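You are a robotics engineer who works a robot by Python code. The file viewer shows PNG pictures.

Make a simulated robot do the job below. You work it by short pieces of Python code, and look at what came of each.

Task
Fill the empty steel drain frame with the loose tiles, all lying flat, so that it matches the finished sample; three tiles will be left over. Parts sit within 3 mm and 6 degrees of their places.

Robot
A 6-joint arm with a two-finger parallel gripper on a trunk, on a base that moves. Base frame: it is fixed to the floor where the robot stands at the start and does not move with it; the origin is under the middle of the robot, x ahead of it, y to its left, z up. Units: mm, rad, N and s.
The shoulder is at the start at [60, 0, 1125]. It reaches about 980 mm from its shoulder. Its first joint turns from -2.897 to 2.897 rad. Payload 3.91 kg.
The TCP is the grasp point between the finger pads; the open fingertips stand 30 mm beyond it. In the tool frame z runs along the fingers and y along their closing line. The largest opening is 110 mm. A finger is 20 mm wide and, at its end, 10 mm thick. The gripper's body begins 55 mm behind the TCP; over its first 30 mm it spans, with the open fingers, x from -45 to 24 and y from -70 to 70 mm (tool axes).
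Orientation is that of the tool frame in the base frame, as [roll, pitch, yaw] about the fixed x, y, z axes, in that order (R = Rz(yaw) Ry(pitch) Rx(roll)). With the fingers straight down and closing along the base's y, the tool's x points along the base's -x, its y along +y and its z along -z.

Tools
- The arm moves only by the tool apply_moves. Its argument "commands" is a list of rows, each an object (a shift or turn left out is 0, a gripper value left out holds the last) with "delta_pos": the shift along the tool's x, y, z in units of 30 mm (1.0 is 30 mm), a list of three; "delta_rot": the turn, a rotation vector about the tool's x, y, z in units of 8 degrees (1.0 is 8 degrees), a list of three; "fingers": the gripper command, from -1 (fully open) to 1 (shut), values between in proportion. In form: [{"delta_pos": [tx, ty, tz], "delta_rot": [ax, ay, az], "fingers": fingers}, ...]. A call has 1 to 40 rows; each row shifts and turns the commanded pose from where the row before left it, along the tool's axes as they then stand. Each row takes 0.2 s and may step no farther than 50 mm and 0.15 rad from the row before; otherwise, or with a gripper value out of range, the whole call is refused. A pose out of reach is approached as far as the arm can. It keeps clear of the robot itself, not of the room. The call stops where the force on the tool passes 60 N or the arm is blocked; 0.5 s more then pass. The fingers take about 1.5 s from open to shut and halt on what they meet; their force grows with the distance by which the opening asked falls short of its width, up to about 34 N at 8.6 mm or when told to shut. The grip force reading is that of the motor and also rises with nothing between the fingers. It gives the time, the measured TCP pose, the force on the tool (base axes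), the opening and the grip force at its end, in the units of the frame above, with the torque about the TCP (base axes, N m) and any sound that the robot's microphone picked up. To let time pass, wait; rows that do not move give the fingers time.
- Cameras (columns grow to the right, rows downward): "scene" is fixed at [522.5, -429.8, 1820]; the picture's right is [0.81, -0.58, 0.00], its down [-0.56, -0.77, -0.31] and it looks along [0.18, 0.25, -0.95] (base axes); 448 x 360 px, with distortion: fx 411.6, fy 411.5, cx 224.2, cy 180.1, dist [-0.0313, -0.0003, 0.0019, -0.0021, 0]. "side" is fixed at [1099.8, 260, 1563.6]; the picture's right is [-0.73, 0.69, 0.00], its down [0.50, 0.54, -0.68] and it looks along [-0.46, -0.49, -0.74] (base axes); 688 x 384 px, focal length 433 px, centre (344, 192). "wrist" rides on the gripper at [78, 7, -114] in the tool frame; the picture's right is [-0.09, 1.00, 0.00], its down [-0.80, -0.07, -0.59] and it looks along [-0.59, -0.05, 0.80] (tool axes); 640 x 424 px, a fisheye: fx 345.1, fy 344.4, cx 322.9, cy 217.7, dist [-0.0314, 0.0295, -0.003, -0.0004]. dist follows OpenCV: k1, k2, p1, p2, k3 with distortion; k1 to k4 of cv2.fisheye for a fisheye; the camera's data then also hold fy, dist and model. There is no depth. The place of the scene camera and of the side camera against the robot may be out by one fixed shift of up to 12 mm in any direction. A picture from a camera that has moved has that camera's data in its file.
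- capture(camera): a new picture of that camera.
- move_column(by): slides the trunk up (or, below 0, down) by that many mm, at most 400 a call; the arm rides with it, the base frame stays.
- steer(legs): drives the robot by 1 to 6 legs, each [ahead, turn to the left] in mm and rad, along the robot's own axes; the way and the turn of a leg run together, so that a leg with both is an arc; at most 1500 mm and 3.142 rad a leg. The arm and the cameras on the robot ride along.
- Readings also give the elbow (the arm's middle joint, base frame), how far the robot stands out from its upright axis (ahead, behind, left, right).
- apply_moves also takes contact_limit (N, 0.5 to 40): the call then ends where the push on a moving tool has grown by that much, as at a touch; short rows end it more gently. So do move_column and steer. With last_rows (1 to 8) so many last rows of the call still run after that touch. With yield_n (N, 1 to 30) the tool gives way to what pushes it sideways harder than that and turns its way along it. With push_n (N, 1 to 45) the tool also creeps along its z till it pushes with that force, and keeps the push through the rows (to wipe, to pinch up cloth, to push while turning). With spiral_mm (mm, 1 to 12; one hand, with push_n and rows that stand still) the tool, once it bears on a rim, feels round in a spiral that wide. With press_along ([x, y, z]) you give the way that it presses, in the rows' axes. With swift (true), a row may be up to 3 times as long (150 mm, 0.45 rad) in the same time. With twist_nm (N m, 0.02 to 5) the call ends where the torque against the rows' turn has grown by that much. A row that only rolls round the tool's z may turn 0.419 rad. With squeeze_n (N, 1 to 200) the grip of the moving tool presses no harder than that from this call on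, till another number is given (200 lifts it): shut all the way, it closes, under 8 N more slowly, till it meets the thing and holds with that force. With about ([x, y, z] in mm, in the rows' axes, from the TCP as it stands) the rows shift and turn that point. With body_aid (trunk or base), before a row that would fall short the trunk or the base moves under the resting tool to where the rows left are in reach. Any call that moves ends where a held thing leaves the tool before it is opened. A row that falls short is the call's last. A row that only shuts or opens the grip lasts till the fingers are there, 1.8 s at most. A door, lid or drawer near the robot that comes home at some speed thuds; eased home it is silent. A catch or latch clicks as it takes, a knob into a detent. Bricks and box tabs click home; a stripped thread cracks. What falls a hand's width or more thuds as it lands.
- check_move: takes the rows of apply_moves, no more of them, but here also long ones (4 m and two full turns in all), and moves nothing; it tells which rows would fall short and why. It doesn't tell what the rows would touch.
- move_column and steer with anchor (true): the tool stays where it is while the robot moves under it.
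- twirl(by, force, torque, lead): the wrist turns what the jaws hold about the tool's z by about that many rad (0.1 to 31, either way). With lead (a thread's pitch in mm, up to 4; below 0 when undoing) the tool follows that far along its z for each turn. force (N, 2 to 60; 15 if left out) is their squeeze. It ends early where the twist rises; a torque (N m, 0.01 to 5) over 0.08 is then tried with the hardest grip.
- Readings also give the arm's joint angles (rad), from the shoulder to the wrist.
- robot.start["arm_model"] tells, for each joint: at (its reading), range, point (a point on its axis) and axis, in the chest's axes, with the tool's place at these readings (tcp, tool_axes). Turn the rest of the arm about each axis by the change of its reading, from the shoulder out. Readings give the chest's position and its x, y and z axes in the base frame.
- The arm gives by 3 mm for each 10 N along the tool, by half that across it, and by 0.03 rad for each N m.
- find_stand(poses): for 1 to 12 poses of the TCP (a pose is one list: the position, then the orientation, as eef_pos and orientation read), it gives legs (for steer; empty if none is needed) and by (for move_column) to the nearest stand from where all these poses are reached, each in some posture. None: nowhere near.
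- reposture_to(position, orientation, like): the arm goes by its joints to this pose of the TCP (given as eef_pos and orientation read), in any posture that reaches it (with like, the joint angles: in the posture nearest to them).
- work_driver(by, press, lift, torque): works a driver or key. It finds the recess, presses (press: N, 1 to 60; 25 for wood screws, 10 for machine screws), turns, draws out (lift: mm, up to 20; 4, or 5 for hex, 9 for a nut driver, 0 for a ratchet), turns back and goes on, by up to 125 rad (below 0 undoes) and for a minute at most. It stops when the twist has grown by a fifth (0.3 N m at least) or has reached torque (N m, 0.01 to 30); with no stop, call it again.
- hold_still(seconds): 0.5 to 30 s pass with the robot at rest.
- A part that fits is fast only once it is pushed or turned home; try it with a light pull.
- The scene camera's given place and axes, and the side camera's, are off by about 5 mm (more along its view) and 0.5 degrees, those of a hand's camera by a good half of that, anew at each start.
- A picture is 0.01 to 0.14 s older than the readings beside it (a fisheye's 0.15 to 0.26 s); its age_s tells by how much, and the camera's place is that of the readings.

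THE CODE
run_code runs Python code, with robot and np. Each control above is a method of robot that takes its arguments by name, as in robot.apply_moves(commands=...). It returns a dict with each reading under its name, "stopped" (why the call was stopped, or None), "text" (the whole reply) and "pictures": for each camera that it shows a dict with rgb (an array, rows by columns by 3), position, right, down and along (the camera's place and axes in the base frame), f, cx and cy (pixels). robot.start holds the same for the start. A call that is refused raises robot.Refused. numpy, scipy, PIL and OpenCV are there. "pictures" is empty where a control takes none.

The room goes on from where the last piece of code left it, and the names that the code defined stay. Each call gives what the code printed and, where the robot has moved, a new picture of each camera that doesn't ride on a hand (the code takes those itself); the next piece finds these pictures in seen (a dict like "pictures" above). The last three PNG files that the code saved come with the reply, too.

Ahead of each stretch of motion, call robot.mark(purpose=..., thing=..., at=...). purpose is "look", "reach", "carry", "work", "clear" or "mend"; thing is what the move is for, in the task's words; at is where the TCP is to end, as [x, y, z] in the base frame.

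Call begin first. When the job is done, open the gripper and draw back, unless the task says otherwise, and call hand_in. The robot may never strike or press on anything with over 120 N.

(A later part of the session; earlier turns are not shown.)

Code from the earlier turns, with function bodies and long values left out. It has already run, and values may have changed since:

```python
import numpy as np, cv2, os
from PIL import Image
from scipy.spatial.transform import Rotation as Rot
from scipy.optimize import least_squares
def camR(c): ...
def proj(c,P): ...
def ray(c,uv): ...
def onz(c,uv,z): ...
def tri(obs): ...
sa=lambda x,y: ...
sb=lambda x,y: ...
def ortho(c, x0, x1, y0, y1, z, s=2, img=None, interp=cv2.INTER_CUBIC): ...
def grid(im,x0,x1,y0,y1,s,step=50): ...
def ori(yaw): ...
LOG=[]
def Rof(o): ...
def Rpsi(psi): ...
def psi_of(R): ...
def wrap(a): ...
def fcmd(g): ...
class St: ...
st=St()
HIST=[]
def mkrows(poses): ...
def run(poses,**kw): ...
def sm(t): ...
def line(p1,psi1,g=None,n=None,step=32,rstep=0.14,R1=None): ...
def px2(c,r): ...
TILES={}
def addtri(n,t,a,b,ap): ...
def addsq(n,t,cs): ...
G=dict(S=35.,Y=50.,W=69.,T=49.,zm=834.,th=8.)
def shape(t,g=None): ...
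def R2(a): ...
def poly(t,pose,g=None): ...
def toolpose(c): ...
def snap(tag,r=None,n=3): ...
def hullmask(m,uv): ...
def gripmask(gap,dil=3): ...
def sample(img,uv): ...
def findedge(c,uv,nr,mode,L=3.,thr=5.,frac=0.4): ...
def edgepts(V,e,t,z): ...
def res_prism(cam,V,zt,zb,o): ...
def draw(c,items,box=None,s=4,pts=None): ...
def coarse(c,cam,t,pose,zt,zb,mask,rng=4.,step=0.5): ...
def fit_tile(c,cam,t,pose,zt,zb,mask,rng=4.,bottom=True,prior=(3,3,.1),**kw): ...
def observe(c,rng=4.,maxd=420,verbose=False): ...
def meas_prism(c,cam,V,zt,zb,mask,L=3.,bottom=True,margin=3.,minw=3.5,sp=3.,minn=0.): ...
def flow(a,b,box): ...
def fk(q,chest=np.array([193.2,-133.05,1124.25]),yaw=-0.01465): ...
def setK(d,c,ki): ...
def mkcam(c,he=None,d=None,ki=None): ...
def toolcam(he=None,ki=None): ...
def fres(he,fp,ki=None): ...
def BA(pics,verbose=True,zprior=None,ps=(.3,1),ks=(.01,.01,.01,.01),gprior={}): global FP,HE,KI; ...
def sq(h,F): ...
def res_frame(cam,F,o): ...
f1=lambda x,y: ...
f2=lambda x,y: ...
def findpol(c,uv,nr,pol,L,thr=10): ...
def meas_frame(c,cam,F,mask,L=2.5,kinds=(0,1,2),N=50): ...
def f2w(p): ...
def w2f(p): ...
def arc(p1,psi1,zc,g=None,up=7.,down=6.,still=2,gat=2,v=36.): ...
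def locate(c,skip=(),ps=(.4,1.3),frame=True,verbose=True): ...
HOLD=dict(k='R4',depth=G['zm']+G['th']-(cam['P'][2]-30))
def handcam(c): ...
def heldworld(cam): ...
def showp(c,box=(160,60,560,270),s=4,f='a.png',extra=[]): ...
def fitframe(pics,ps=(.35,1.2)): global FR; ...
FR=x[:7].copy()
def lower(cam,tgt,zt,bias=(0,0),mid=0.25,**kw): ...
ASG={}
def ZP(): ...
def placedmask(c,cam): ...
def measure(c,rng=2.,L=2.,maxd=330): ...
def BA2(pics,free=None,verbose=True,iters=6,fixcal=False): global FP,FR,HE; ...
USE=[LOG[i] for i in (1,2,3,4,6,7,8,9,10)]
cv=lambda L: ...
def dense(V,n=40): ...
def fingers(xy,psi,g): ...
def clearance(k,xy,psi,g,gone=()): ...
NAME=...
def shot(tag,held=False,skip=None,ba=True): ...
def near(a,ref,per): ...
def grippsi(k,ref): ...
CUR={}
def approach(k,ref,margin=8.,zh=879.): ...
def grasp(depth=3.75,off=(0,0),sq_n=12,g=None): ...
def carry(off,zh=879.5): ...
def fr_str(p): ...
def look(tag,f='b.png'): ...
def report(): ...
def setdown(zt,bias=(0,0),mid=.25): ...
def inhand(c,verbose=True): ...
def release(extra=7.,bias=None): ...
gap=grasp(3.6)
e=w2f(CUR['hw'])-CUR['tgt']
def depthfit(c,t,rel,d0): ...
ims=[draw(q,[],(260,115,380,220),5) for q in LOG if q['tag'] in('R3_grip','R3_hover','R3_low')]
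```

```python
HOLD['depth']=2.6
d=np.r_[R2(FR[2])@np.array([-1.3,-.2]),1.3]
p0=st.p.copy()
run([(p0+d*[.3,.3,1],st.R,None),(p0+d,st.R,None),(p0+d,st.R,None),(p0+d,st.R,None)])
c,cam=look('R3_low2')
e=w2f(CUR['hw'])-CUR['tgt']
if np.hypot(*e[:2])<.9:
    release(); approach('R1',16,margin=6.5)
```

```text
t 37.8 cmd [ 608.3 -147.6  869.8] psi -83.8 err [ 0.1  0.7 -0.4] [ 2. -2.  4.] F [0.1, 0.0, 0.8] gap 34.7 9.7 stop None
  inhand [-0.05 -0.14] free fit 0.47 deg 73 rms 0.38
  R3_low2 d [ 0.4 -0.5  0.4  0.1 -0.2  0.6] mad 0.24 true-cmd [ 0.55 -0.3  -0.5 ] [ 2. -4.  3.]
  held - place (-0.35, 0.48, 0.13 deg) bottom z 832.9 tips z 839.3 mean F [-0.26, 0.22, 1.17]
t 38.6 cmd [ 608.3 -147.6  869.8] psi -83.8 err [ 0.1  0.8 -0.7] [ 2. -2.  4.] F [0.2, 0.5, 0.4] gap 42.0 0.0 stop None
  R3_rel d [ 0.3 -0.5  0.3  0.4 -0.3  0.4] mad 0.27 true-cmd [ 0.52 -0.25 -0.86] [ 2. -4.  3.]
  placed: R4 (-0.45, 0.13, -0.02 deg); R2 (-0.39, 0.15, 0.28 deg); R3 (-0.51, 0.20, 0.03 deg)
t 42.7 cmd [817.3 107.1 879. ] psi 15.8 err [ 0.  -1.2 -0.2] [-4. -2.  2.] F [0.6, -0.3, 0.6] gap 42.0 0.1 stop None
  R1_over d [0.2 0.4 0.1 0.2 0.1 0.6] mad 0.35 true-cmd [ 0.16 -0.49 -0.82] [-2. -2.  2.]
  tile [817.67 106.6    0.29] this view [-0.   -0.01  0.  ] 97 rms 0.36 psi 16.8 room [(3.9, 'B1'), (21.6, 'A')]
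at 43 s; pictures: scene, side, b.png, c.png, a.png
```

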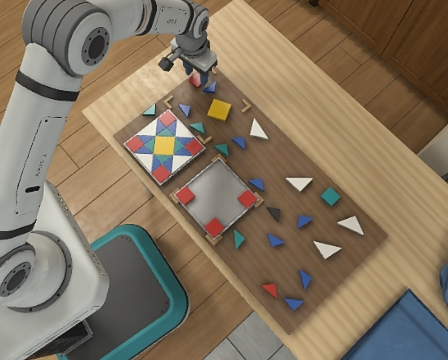

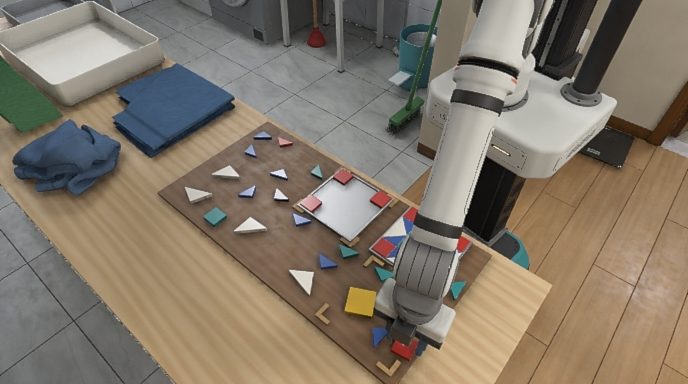

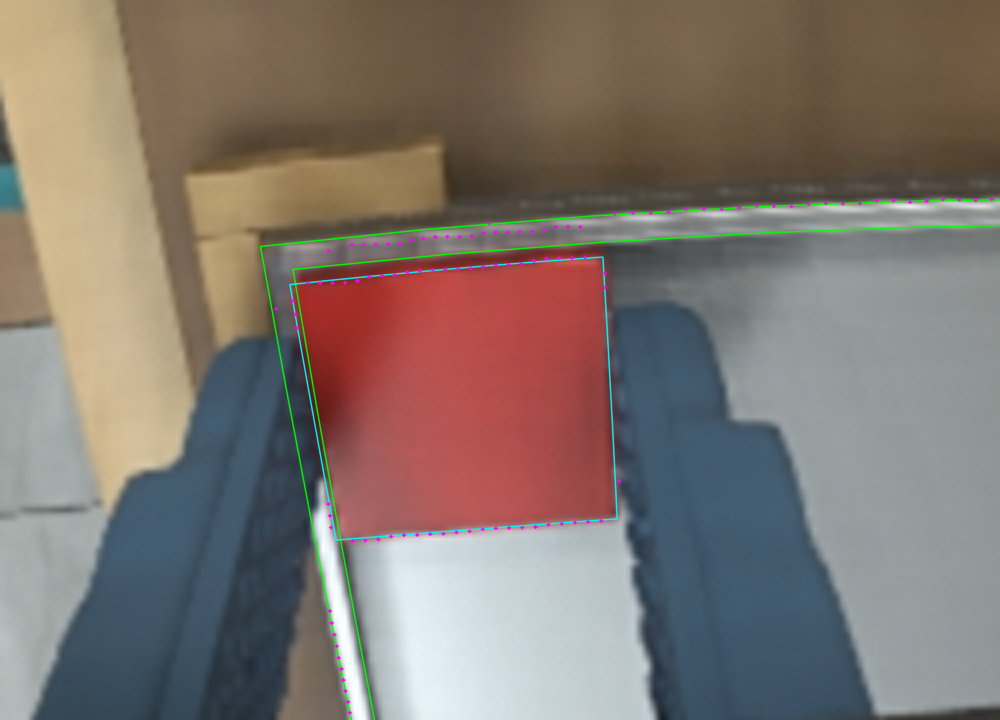

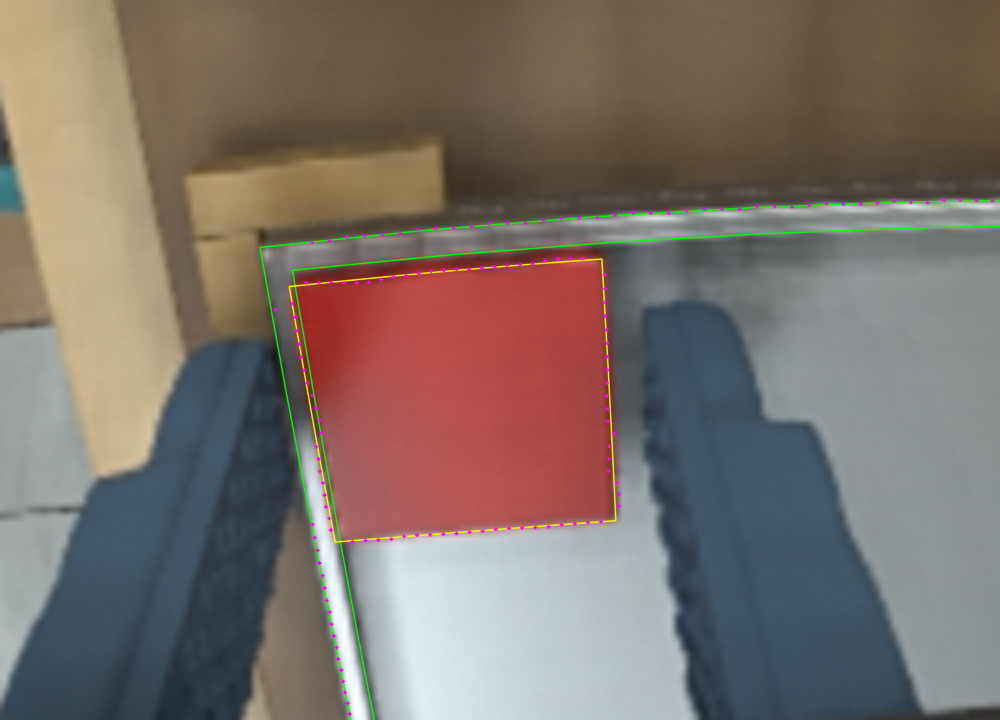

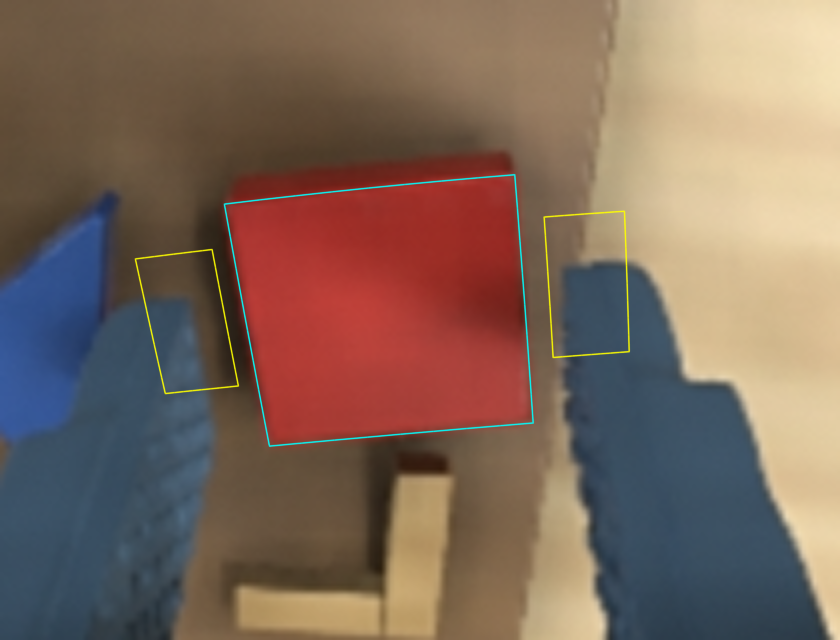

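```python
_mf=meas_frame
def meas_frame(c,cam,F,mask,L=2.5,kinds=(0,1),N=50): return _mf(c,cam,F,mask,L,kinds,N)
for q in USE:
    if 'of' in q: q['of']=q['of'][q['of'][:,2]<2]
BA2(USE)
gap=grasp(3.9)
assert 33<gap<36
print(depthfit(LOG[-1],'S',HOLD['rel'],3.5))
c,cam=carry((-2.5,-2.5))
e=w2f(CUR['hw'])-CUR['tgt']
if -5<e[0]<-.5 and -5<e[1]<-.5:
    if setdown(869.3,(.4,.4),mid=.1): release()
```

```text
HE [-2.6   4.03  1.39  0.46 -1.11  0.17] FP [ 1.05  9.45 30.24] {'S': 34.87, 'Y': 49.8, 'W': 69.58, 'T': 47.96, 'zm': 828.62, 'th': 8.91, 'bias': 0.02, 'thp': 8.92} 
FR [ 668.897 -195.875    0.112   75.255   72.061  837.562  832.611] mad 0.23 8580
t 45.1 cmd [817.5 107.1 864.5] psi 16.7 err [-0.4 -0.2  0.3] [-4. -3.  5.] F [-0.9, -0.1, -0.7] gap 34.6 9.6 stop None
  inhand [ 1.63 -0.13] free fit -0.29 deg 71 rms 0.54
  R1_grip d [-0.4 -0.5 -0.8  1.   0.3 -0.2] mad 0.24 true-cmd [-0.59 -1.01 -1.26] [-2. -2.  4.]
  depth 4.34
  inhand [ 1.37 -0.06] free fit -0.18 deg 72 rms 0.56
(array([ 1.16,  0.13, -0.  ,  4.81]), np.float64(0.56))
t 48.0 cmd [ 713.  -139.   879.5] psi 6.4 err [-0.9  0.7  0.9] [-2. -0. -1.] F [0.1, -0.9, 0.4] gap 34.6 9.9 stop None
  inhand [0.29 0.32] free fit 0.61 deg 59 rms 0.69
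  R1_hover d [ 0.3 -0.3 -0.2  0.5 -1.   1.9] mad 0.34 true-cmd [0.3  0.64 0.04] [-1. -1.  1.]
  held - place (-3.16, -1.59, 0.23 deg) bottom z 844.9 tips z 849.5 mean F [0.27, -0.19, 0.15]
lower by [  3.32   2.37 -10.24] turn -0.23
t 49.1 cmd [ 716.3 -136.6  869.3] psi 6.2 err [-0.7 -0.9  2. ] [-2.  1.  1.] F [-2.6, -2.1, 5.3] gap 34.6 10.0 stop None
  inhand [0.27 0.13] free fit 0.28 deg 69 rms 0.57
  R1_low d [ 0.1  0.3 -0.5  0.8 -1.8  1.8] mad 0.40 true-cmd [-0.06 -0.7   0.74] [-1. -2.  4.]
  held - place (-0.09, -1.09, 0.10 deg) bottom z 835.4 tips z 840.0 mean F [-3.43, -2.09, 5.34]
  NOT OK
at 49 s; pictures: scene, side, b.png
```

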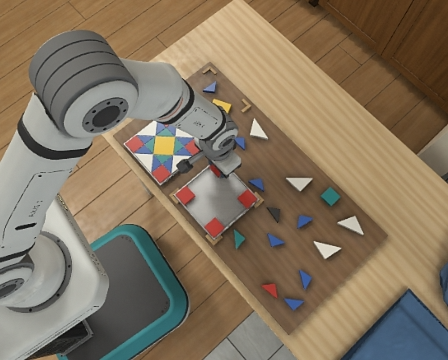

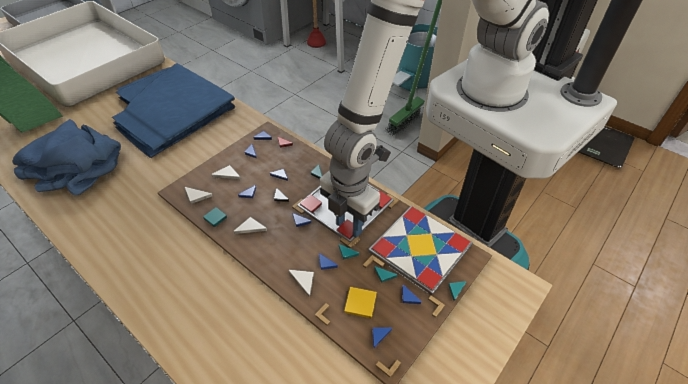

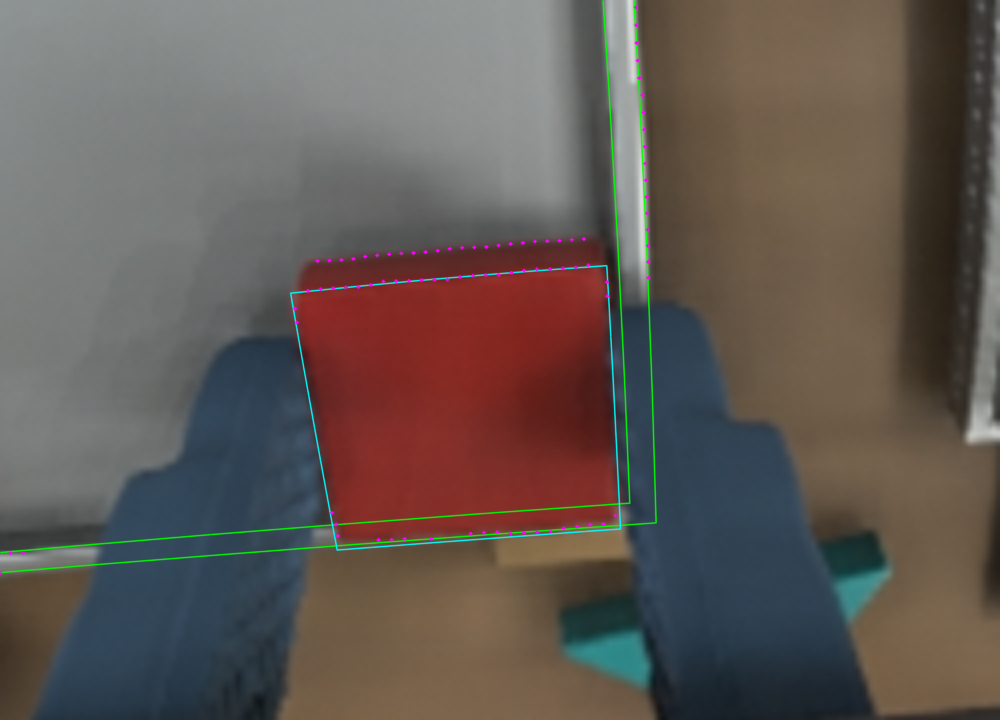

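```python
qs=[q for q in LOG if q['tag'] in('R1_grip','R1_hover','R1_low')]
Image.fromarray(np.hstack([draw(q,[],(255,110,385,230),5) for q in qs])).save('a.png')
for q in qs: print(q['tag'],depthfit(q,'S',[0,0,0],3.5),mkcam(q)['P'].round(1),q['eef'])
Image.fromarray(seen['side']['rgb'][175:265,305:395]).resize((1080,1080),Image.BICUBIC).save('b.png')
print(HIST[-2][2]['text'])
```

```text
R1_grip (array([ 1.08,  0.12, -0.  ,  4.99]), np.float64(0.57)) [816.9 106.1 863.2] [817.1 106.9 864.8]
R1_hover (array([ 2.01, -0.15,  0.  ,  0.44]), np.float64(0.38)) [ 713.3 -138.4  879.6] [ 712.1 -138.3  880.4]
R1_low (array([ 1.43, -0.1 ,  0.  ,  1.52]), np.float64(0.3)) [ 716.3 -137.3  870. ] [ 715.6 -137.5  871.3]
t: 48.0
eef_pos: [712.1, -138.3, 880.4]
orientation: [-3.14, 0.0, -3.03]
wrist_force: [0.1, -0.9, 0.4]
mean force: [0.27, -0.19, 0.15]
moment: [0.01, -0.02, 0.0]
finger_gap: 34.6
finger_force: 9.9
joint angles: [-0.005, 0.681, 0.0, 2.066, -0.003, 0.394, -0.117]
elbow: [535.0, -134.9, 1414.4]
joints allow a turn about the tool's z of: [3.142, -2.793]
trunk travel left (down, up): [-550.0, 60.0]
robot x, y, heading: [194.7, -132.6, -0.019]
stands out: [565.0, 260.0, 263.0, 263.0]
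chest position: [193.3, -133.2, 1124.3]
chest axes: [[0.9999, -0.0147, -0.0001], [0.0147, 0.9999, 0.0], [0.0001, 0.0, 1.0]]
at 49 s; pictures: a.png, b.png
```

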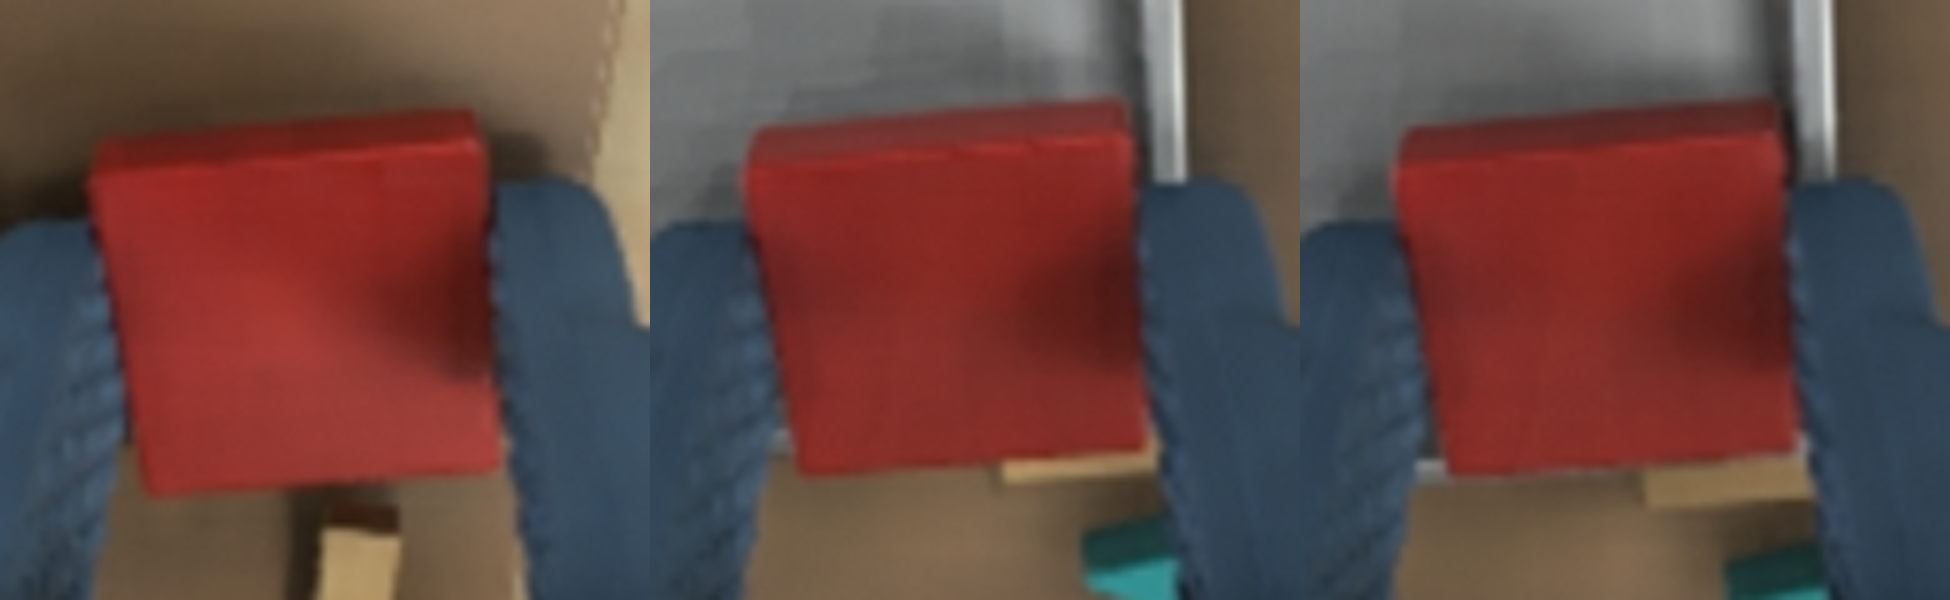

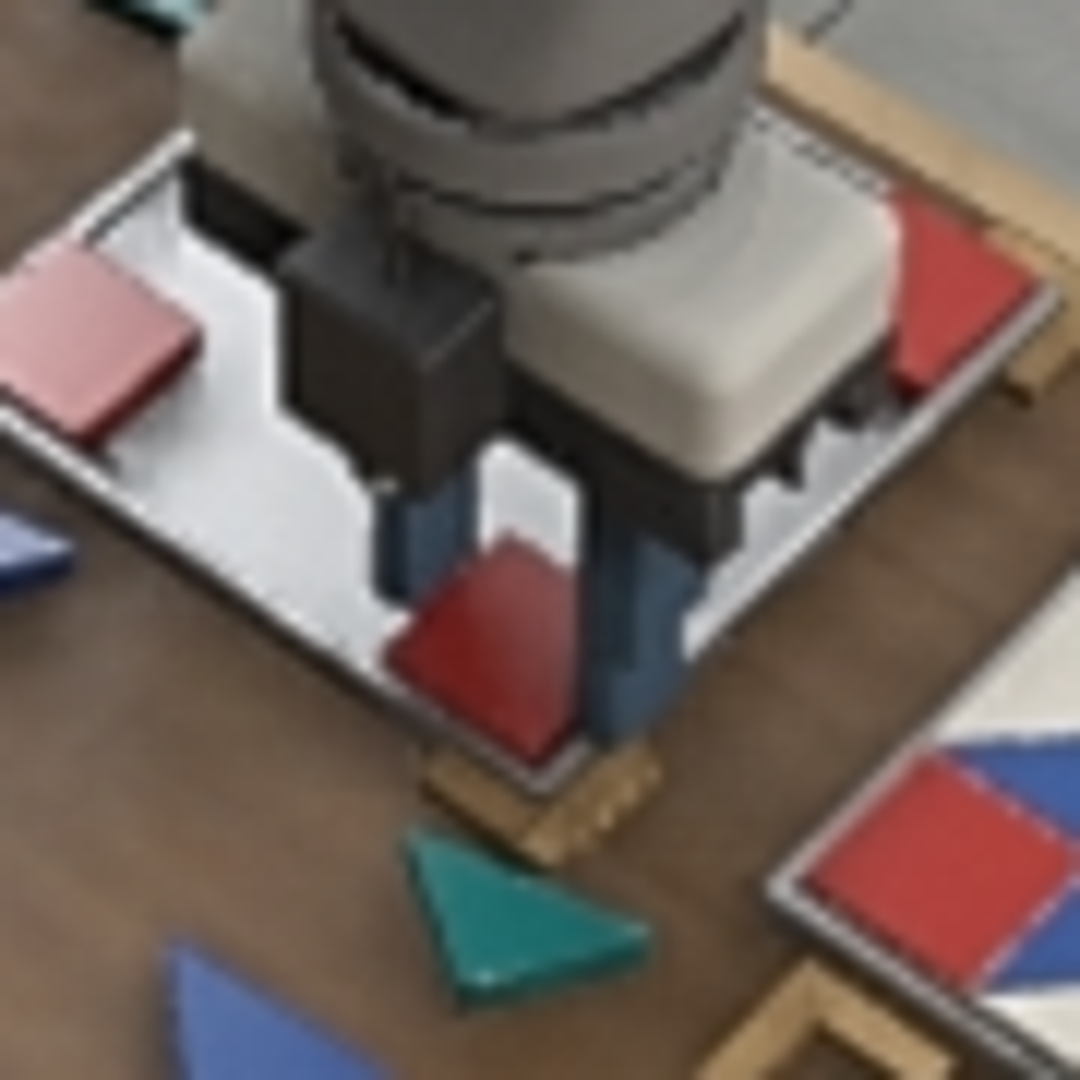

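```python
HOLD['depth']=1.5;HOLD['rel'][0]=1.4
d=np.r_[R2(FR[2])@np.array([-.7,.5]),2.0]
p0=st.p.copy()
robot.mark(purpose='mend',thing='red square tile',at=(p0+d).tolist())
run([(p0+d*[.5,0,1],st.R,None),(p0+d,st.R,None),(p0+d,st.R,None),(p0+d,st.R,None)])
c,cam=look('R1_low2')
e=w2f(CUR['hw'])-CUR['tgt']
print(depthfit(c,'S',HOLD['rel'],1.5))
```

```text
t 50.0 cmd [ 715.6 -136.2  871.3] psi 6.2 err [0.  0.4 0.7] [-3. -0.  3.] F [0.1, -0.7, 0.1] gap 34.6 10.2 stop None
  inhand [ 1.48 -0.1 ] free fit 0.09 deg 73 rms 0.40
  R1_low2 d [ 0.3 -0.7 -0.4  0.3 -1.2  1.1] mad 0.34 true-cmd [ 0.11 -0.2  -0.39] [-1. -1.  5.]
  held - place (0.66, -0.42, 0.08 deg) bottom z 833.4 tips z 840.9 mean F [-0.42, 0.31, 0.03]
(array([ 1.81, -0.18, -0.  ,  0.77]), np.float64(0.41))
at 50 s; pictures: scene, side, b.png
```

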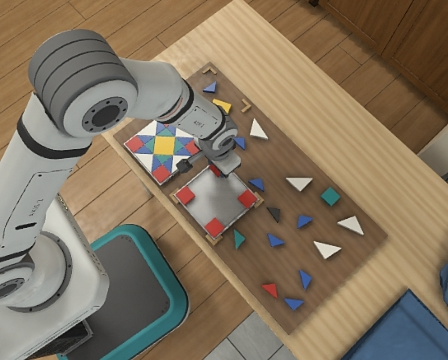

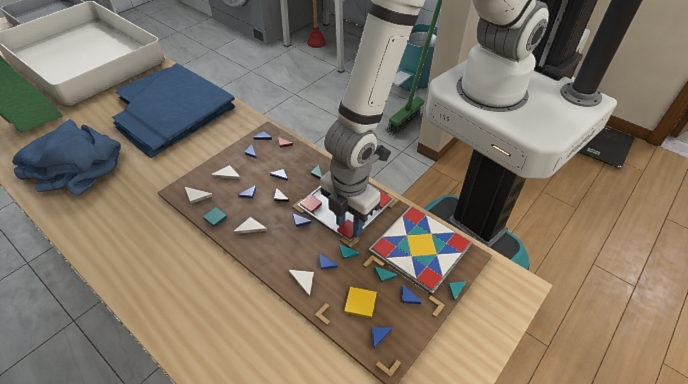

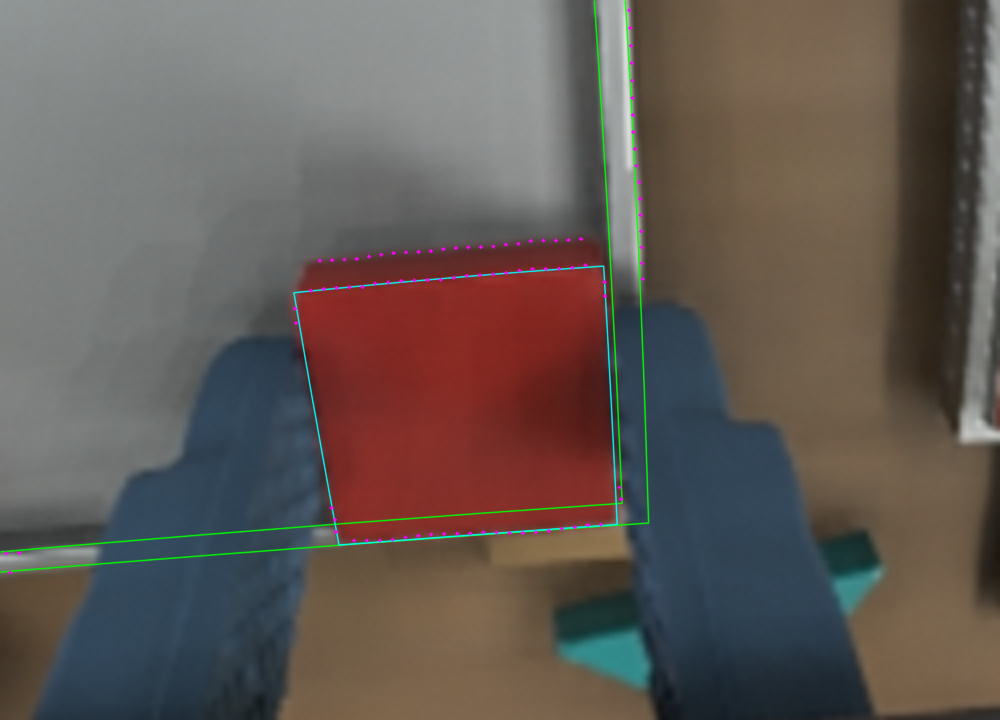

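```python
def carry(off,zh=880.5):
    k=HOLD['k'];T=TILES[k];tgt=ASG[k].copy();w=f2w(tgt+np.r_[off,0]);psi0=psi_of(st.R);rel=HOLD['rel'].copy()
    psi=near(w[2]-rel[2],psi0,np.pi/2 if T['t'] in 'SY' else 2*np.pi)
    tgt[2]=wrap(psi+rel[2]-FR[2]);CUR['tgt']=tgt
    xy=w[:2]-R2(psi)@rel[:2]
    robot.mark(purpose='carry',thing=NAME[k[0]],at=[*map(float,f2w(tgt)[:2]),870.])
    run([(st.p+[0,0,3],st.R,None)]+arc([*xy,zh],psi,899,up=10,down=5))
    c,cam=look(k+'_hover');dx=HOLD['rel'][0]-rel[0];CUR['slip']=dx/.53
    print('  apparent slip %.2f'%CUR['slip'],'size fit',depthfit(c,T['t'],HOLD['rel'],HOLD['depth']))
    return c,cam
release()
approach('W1',86)
```

```text
t 51.0 cmd [ 715.6 -136.2  871.3] psi 6.2 err [0.1 0.4 0.6] [-3. -0.  3.] F [0.5, -0.1, -0.3] gap 41.5 0.1 stop None
  R1_rel d [ 0.2 -0.6 -0.4  0.5 -1.   0.9] mad 0.33 true-cmd [ 0.18 -0.14 -0.54] [-1. -1.  4.]
  placed: R4 (-0.30, 0.01, -0.34 deg); R2 (-0.31, 0.02, 0.81 deg); R3 (-0.55, 0.34, -0.13 deg); R1 (0.14, -0.44, 0.10 deg)
t 54.5 cmd [ 854.1 -109.7  879. ] psi 85.3 err [-0.   1.1 -0.6] [0. 2. 3.] F [-0.2, -0.7, 0.5] gap 42.5 0.1 stop None
  W1_over d [ 0.8 -0.7  0.4 -0.2  1.1 -0.4] mad 0.24 true-cmd [ 0.67  0.14 -0.51] [-2.  3.  2.]
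  tile [ 853.98 -109.59    3.06] this view [ 0.01 -0.04  0.  ] 122 rms 0.16 psi 85.4 room [(3.3, 'B3'), (52.1, 'T3')]
at 55 s; pictures: scene, side, c.png, a.png
```

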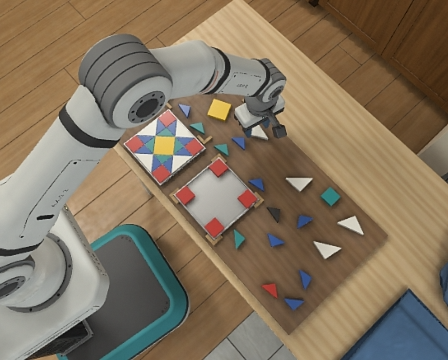

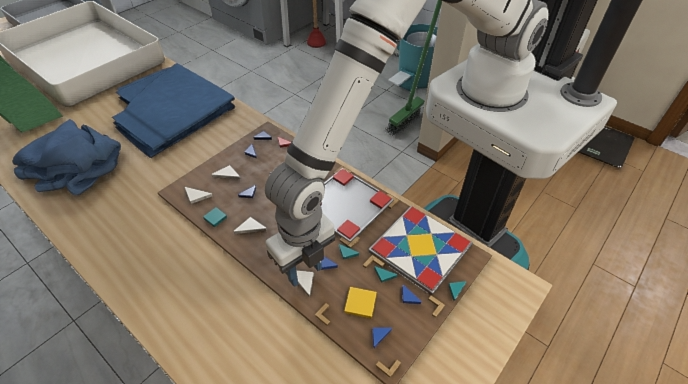

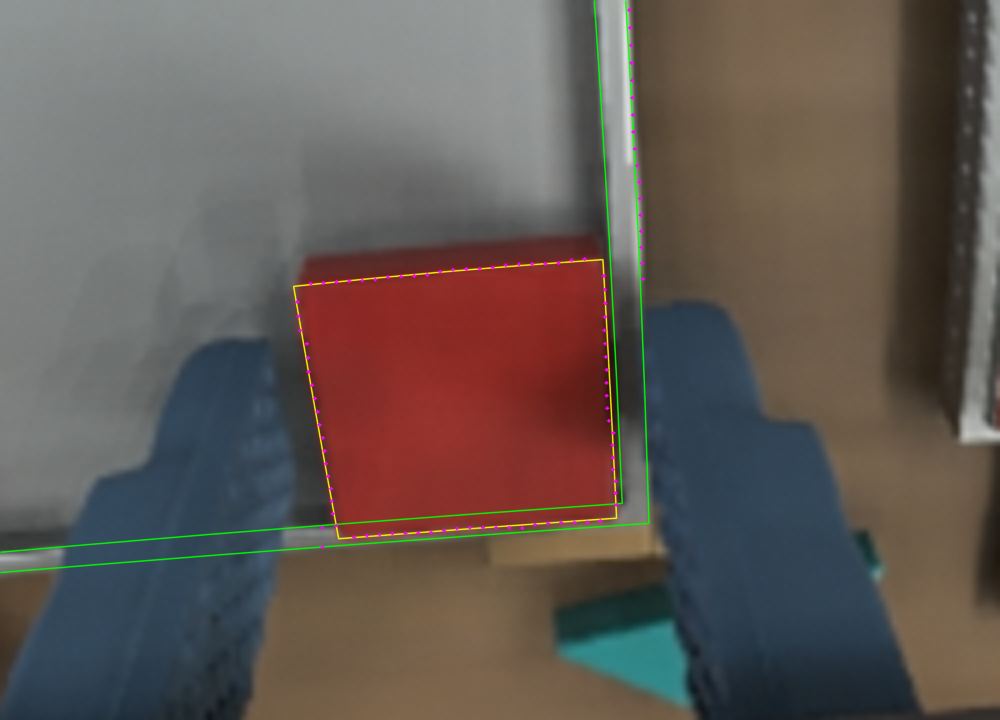

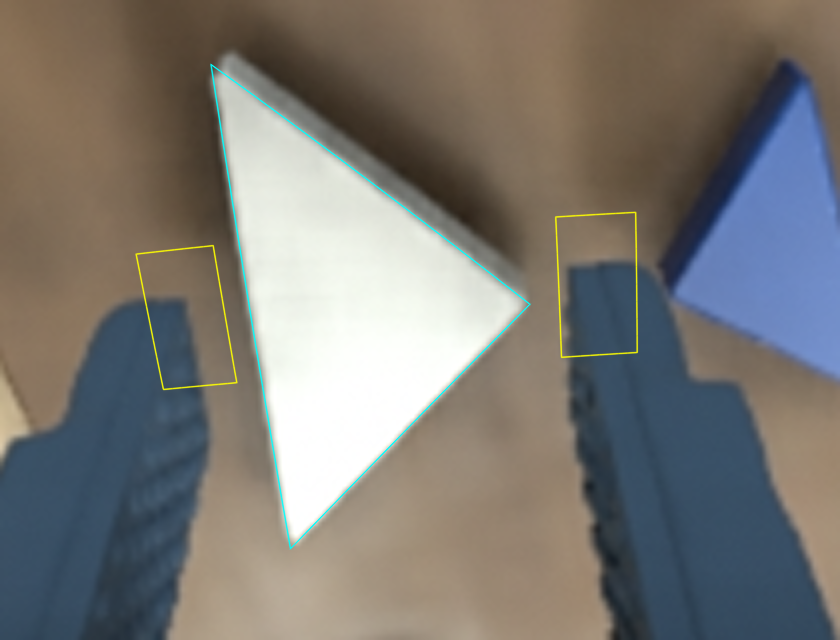

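```python
gap=grasp(4.2,off=(0,-.5),sq_n=14)
c=LOG[-1];print(depthfit(c,'W',HOLD['rel'],4))
Image.fromarray(draw(c,[(handcam(c),poly('W',HOLD['rel']),-30+HOLD['depth'],(0,255,255))],(240,85,400,250),6,c['ho'][:,3:5])).save('a.png')
```

```text
t 56.8 cmd [ 853.8 -109.8  864.1] psi 85.2 err [-0.2  0.1 -0.1] [-3.  2.  2.] F [-0.4, 0.4, 0.6] gap 33.7 13.8 stop None
  inhand [-0.42  0.16] free fit -0.05 deg 115 rms 0.27
  W1_grip d [ 0.4  0.1  0.7  0.4  1.3 -0.6] mad 0.39 true-cmd [ 0.11  0.97 -0.01] [-2.  3.  2.]
  depth 3.67
  inhand [-0.16  0.12] free fit -0.01 deg 115 rms 0.26
(array([-0.12,  0.13,  1.57,  3.55]), np.float64(0.26))
at 57 s; pictures: scene, side, a.png
```

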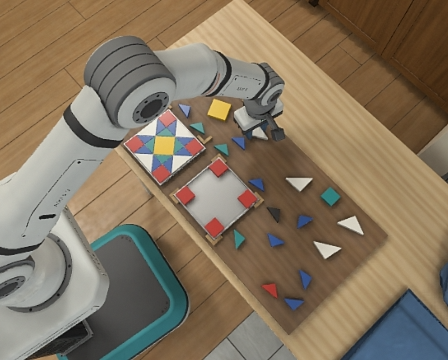

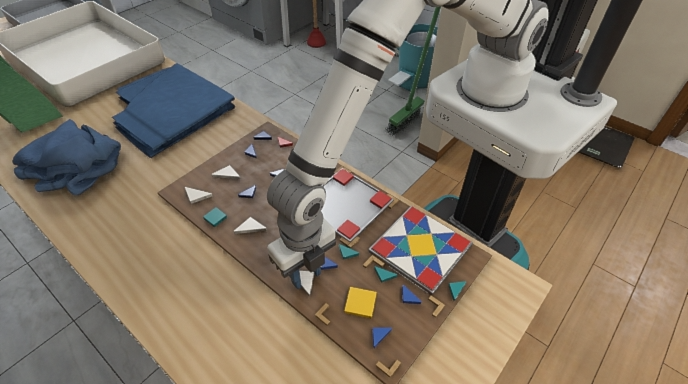

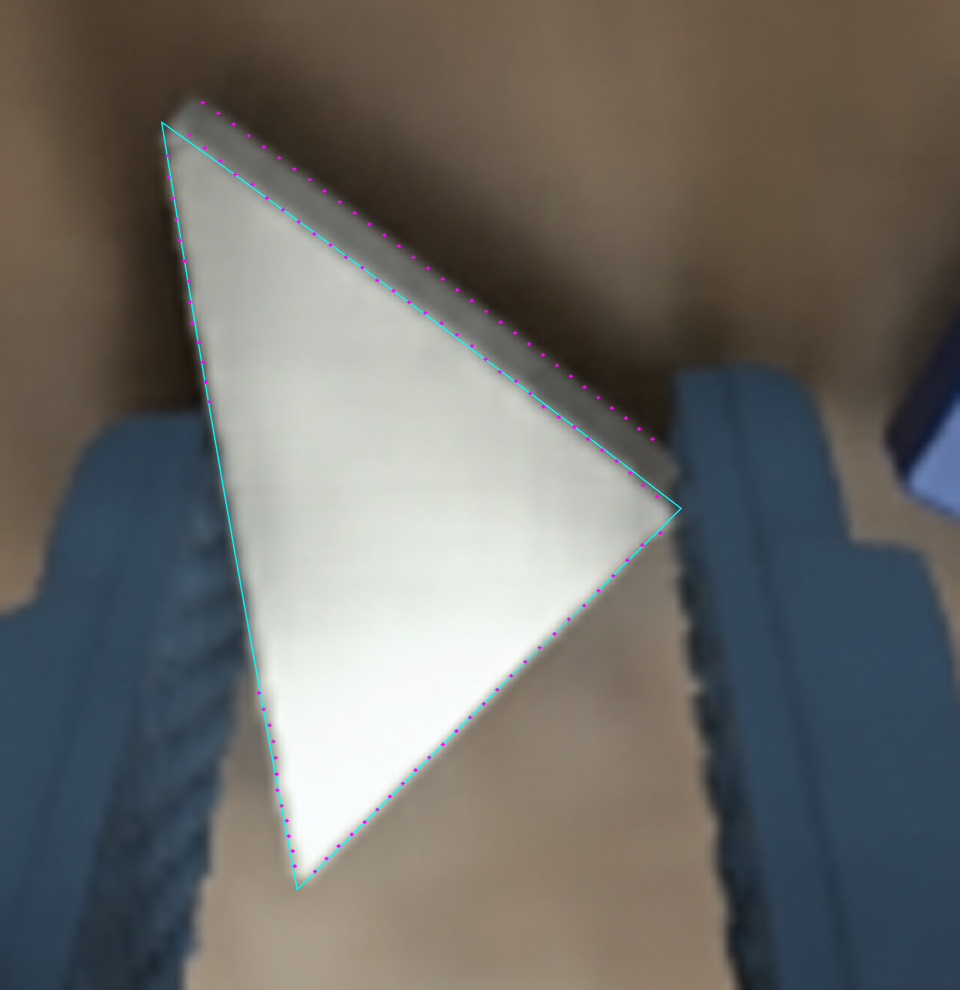

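```python
c,cam=carry((0,3.))
```

```text
t 60.4 cmd [ 674.6 -246.5  880.5] psi 6.5 err [ 0.5 -1.   0.9] [-2. -6.  5.] F [-0.4, 0.2, 0.2] gap 33.7 13.6 stop None
  inhand [-0.21  0.01] free fit -0.05 deg 111 rms 0.38
  W1_hover d [ 0.4 -0.4 -0.3  0.3 -0.9  0.8] mad 0.42 true-cmd [ 1.05 -0.56 -0.31] [-2. -7.  6.]
  held - place (1.16, 2.16, 0.31 deg) bottom z 844.8 tips z 850.2 mean F [0.09, 0.11, -0.19]
  apparent slip -0.10 size fit (array([-0.85,  0.12,  1.57,  5.09]), np.float64(0.36))
at 60 s; pictures: scene, side, b.png
```

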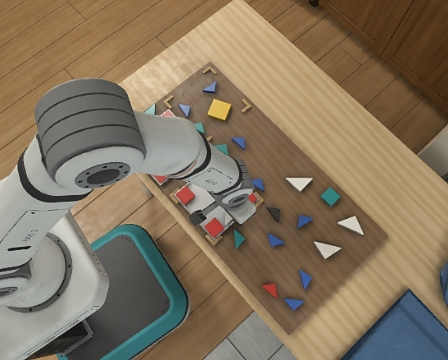

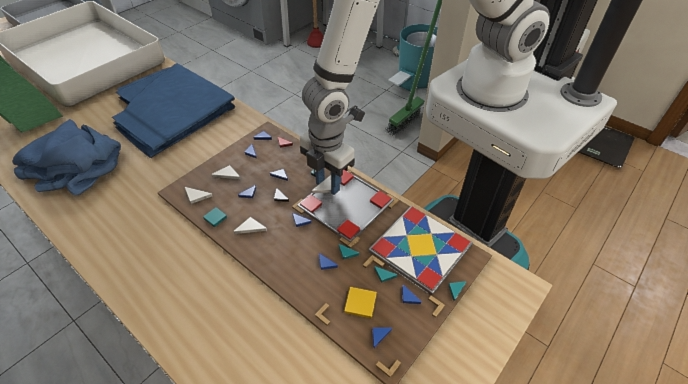

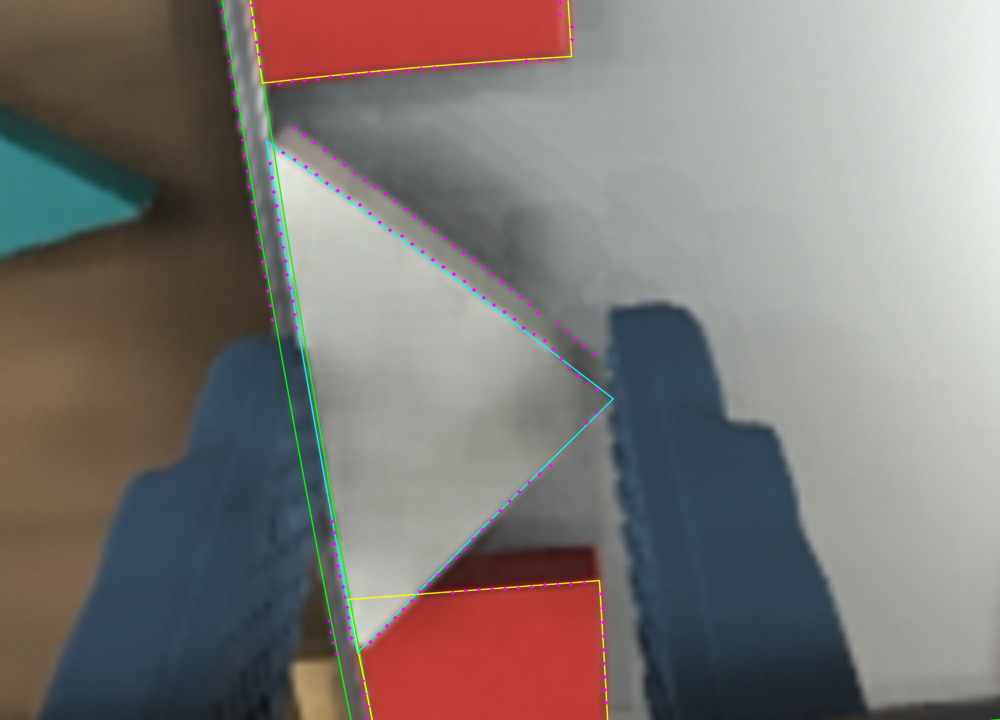

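```python
def lower2(zt,off,bias):
    cam=CUR['cam'];hw,zb=heldworld(cam);w=f2w(CUR['tgt']);Rf=R2(FR[2])
    d1=w[:2]-hw[:2]+Rf@np.array(off,float);d2=w[:2]-hw[:2]+Rf@np.array(bias,float);dz=zt-cam['P'][2];da=wrap(w[2]-hw[2])
    print('  lower via',d1.round(2),'to',d2.round(2),'dz %.1f'%dz,'turn %.2f'%np.degrees(da))
    R=Rot.from_euler('z',da).as_matrix()@st.R;p=st.p.copy();e=p+np.r_[d2,dz]
    return run([(p+np.r_[d1,dz*.25],R,None),(p+np.r_[d1,dz*.7],R,None),(p+np.r_[d1*.8+d2*.2,dz],R,None),(e,R,None),(e,R,None),(e,R,None)],**CUR.get('kw',{}))
def setdown(zt,off,bias=(0,0),tol=.9):
    lower2(zt,off,bias)
    c,cam=look(HOLD['k']+'_low');e=w2f(CUR['hw'])-CUR['tgt'];e[:2]-=bias;F=np.array(st.r.get('mean force',[0,0,0]))
    ok=np.hypot(*e[:2])<tol and abs(wrap(e[2]))<.02 and np.linalg.norm(F)<2.5 and abs(cam['P'][2]-zt)<1.3
    print('  ok' if ok else '  NOT OK');return ok
if setdown(869.3,(-.2,2.2),(-.2,-.5)):
    release();approach('W2',-36)
```

```text
lower via [-1.35 -0.11] to [-1.05 -2.8 ] dz -10.9 turn -0.31
t 61.7 cmd [ 673.6 -249.3  869.6] psi 6.1 err [ 1.7 -0.2  1.2] [-3. -5.  2.] F [-0.6, -0.4, -0.2] gap 33.7 13.1 stop None
  inhand [-0.14  0.08] free fit -0.11 deg 113 rms 0.32
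  W1_low d [-0.7  0.3 -0.   1.4 -0.9  0.2] mad 0.40 true-cmd [ 0.88 -0.33  0.06] [-2. -6.  3.]
  held - place (-0.36, -0.16, -0.18 deg) bottom z 834.3 tips z 839.7 mean F [-0.16, -0.41, -0.32]
  ok
t 62.5 cmd [ 673.6 -249.3  869.6] psi 6.1 err [ 2.  -0.1  1.6] [-3. -5.  2.] F [-0.5, 0.3, -0.5] gap 41.9 0.1 stop None
  W1_rel d [-0.9  0.3  0.3  1.  -0.6  0. ] mad 0.34 true-cmd [ 0.89 -0.19  0.81] [-2. -5.  3.]
  placed: R4 (-0.20, 0.22, -0.23 deg); R2 (-0.43, 0.14, 0.63 deg); R3 (-0.09, 0.90, 0.42 deg); R1 (0.19, -0.52, 0.46 deg); W1 (-0.82, 0.91, 0.13 deg)
t 64.9 cmd [ 856.9 -289.2  879. ] psi -36.1 err [-0.4  1.7  1.5] [-5. -0.  3.] F [0.8, -0.2, 0.3] gap 43.0 0.2 stop None
  W2_over d [ 0.5 -0.1 -0.5  0.6  0.7 -1.4] mad 0.30 true-cmd [0.4  0.56 0.29] [-4. -0.  2.]
  tile [ 856.71 -289.17   -2.2 ] this view [-0.   -0.01  0.  ] 121 rms 0.19 psi -36.1 room [(40.6, 'XS'), (47.0, 'B5')]
at 65 s; pictures: scene, side, b.png, c.png, a.png
```

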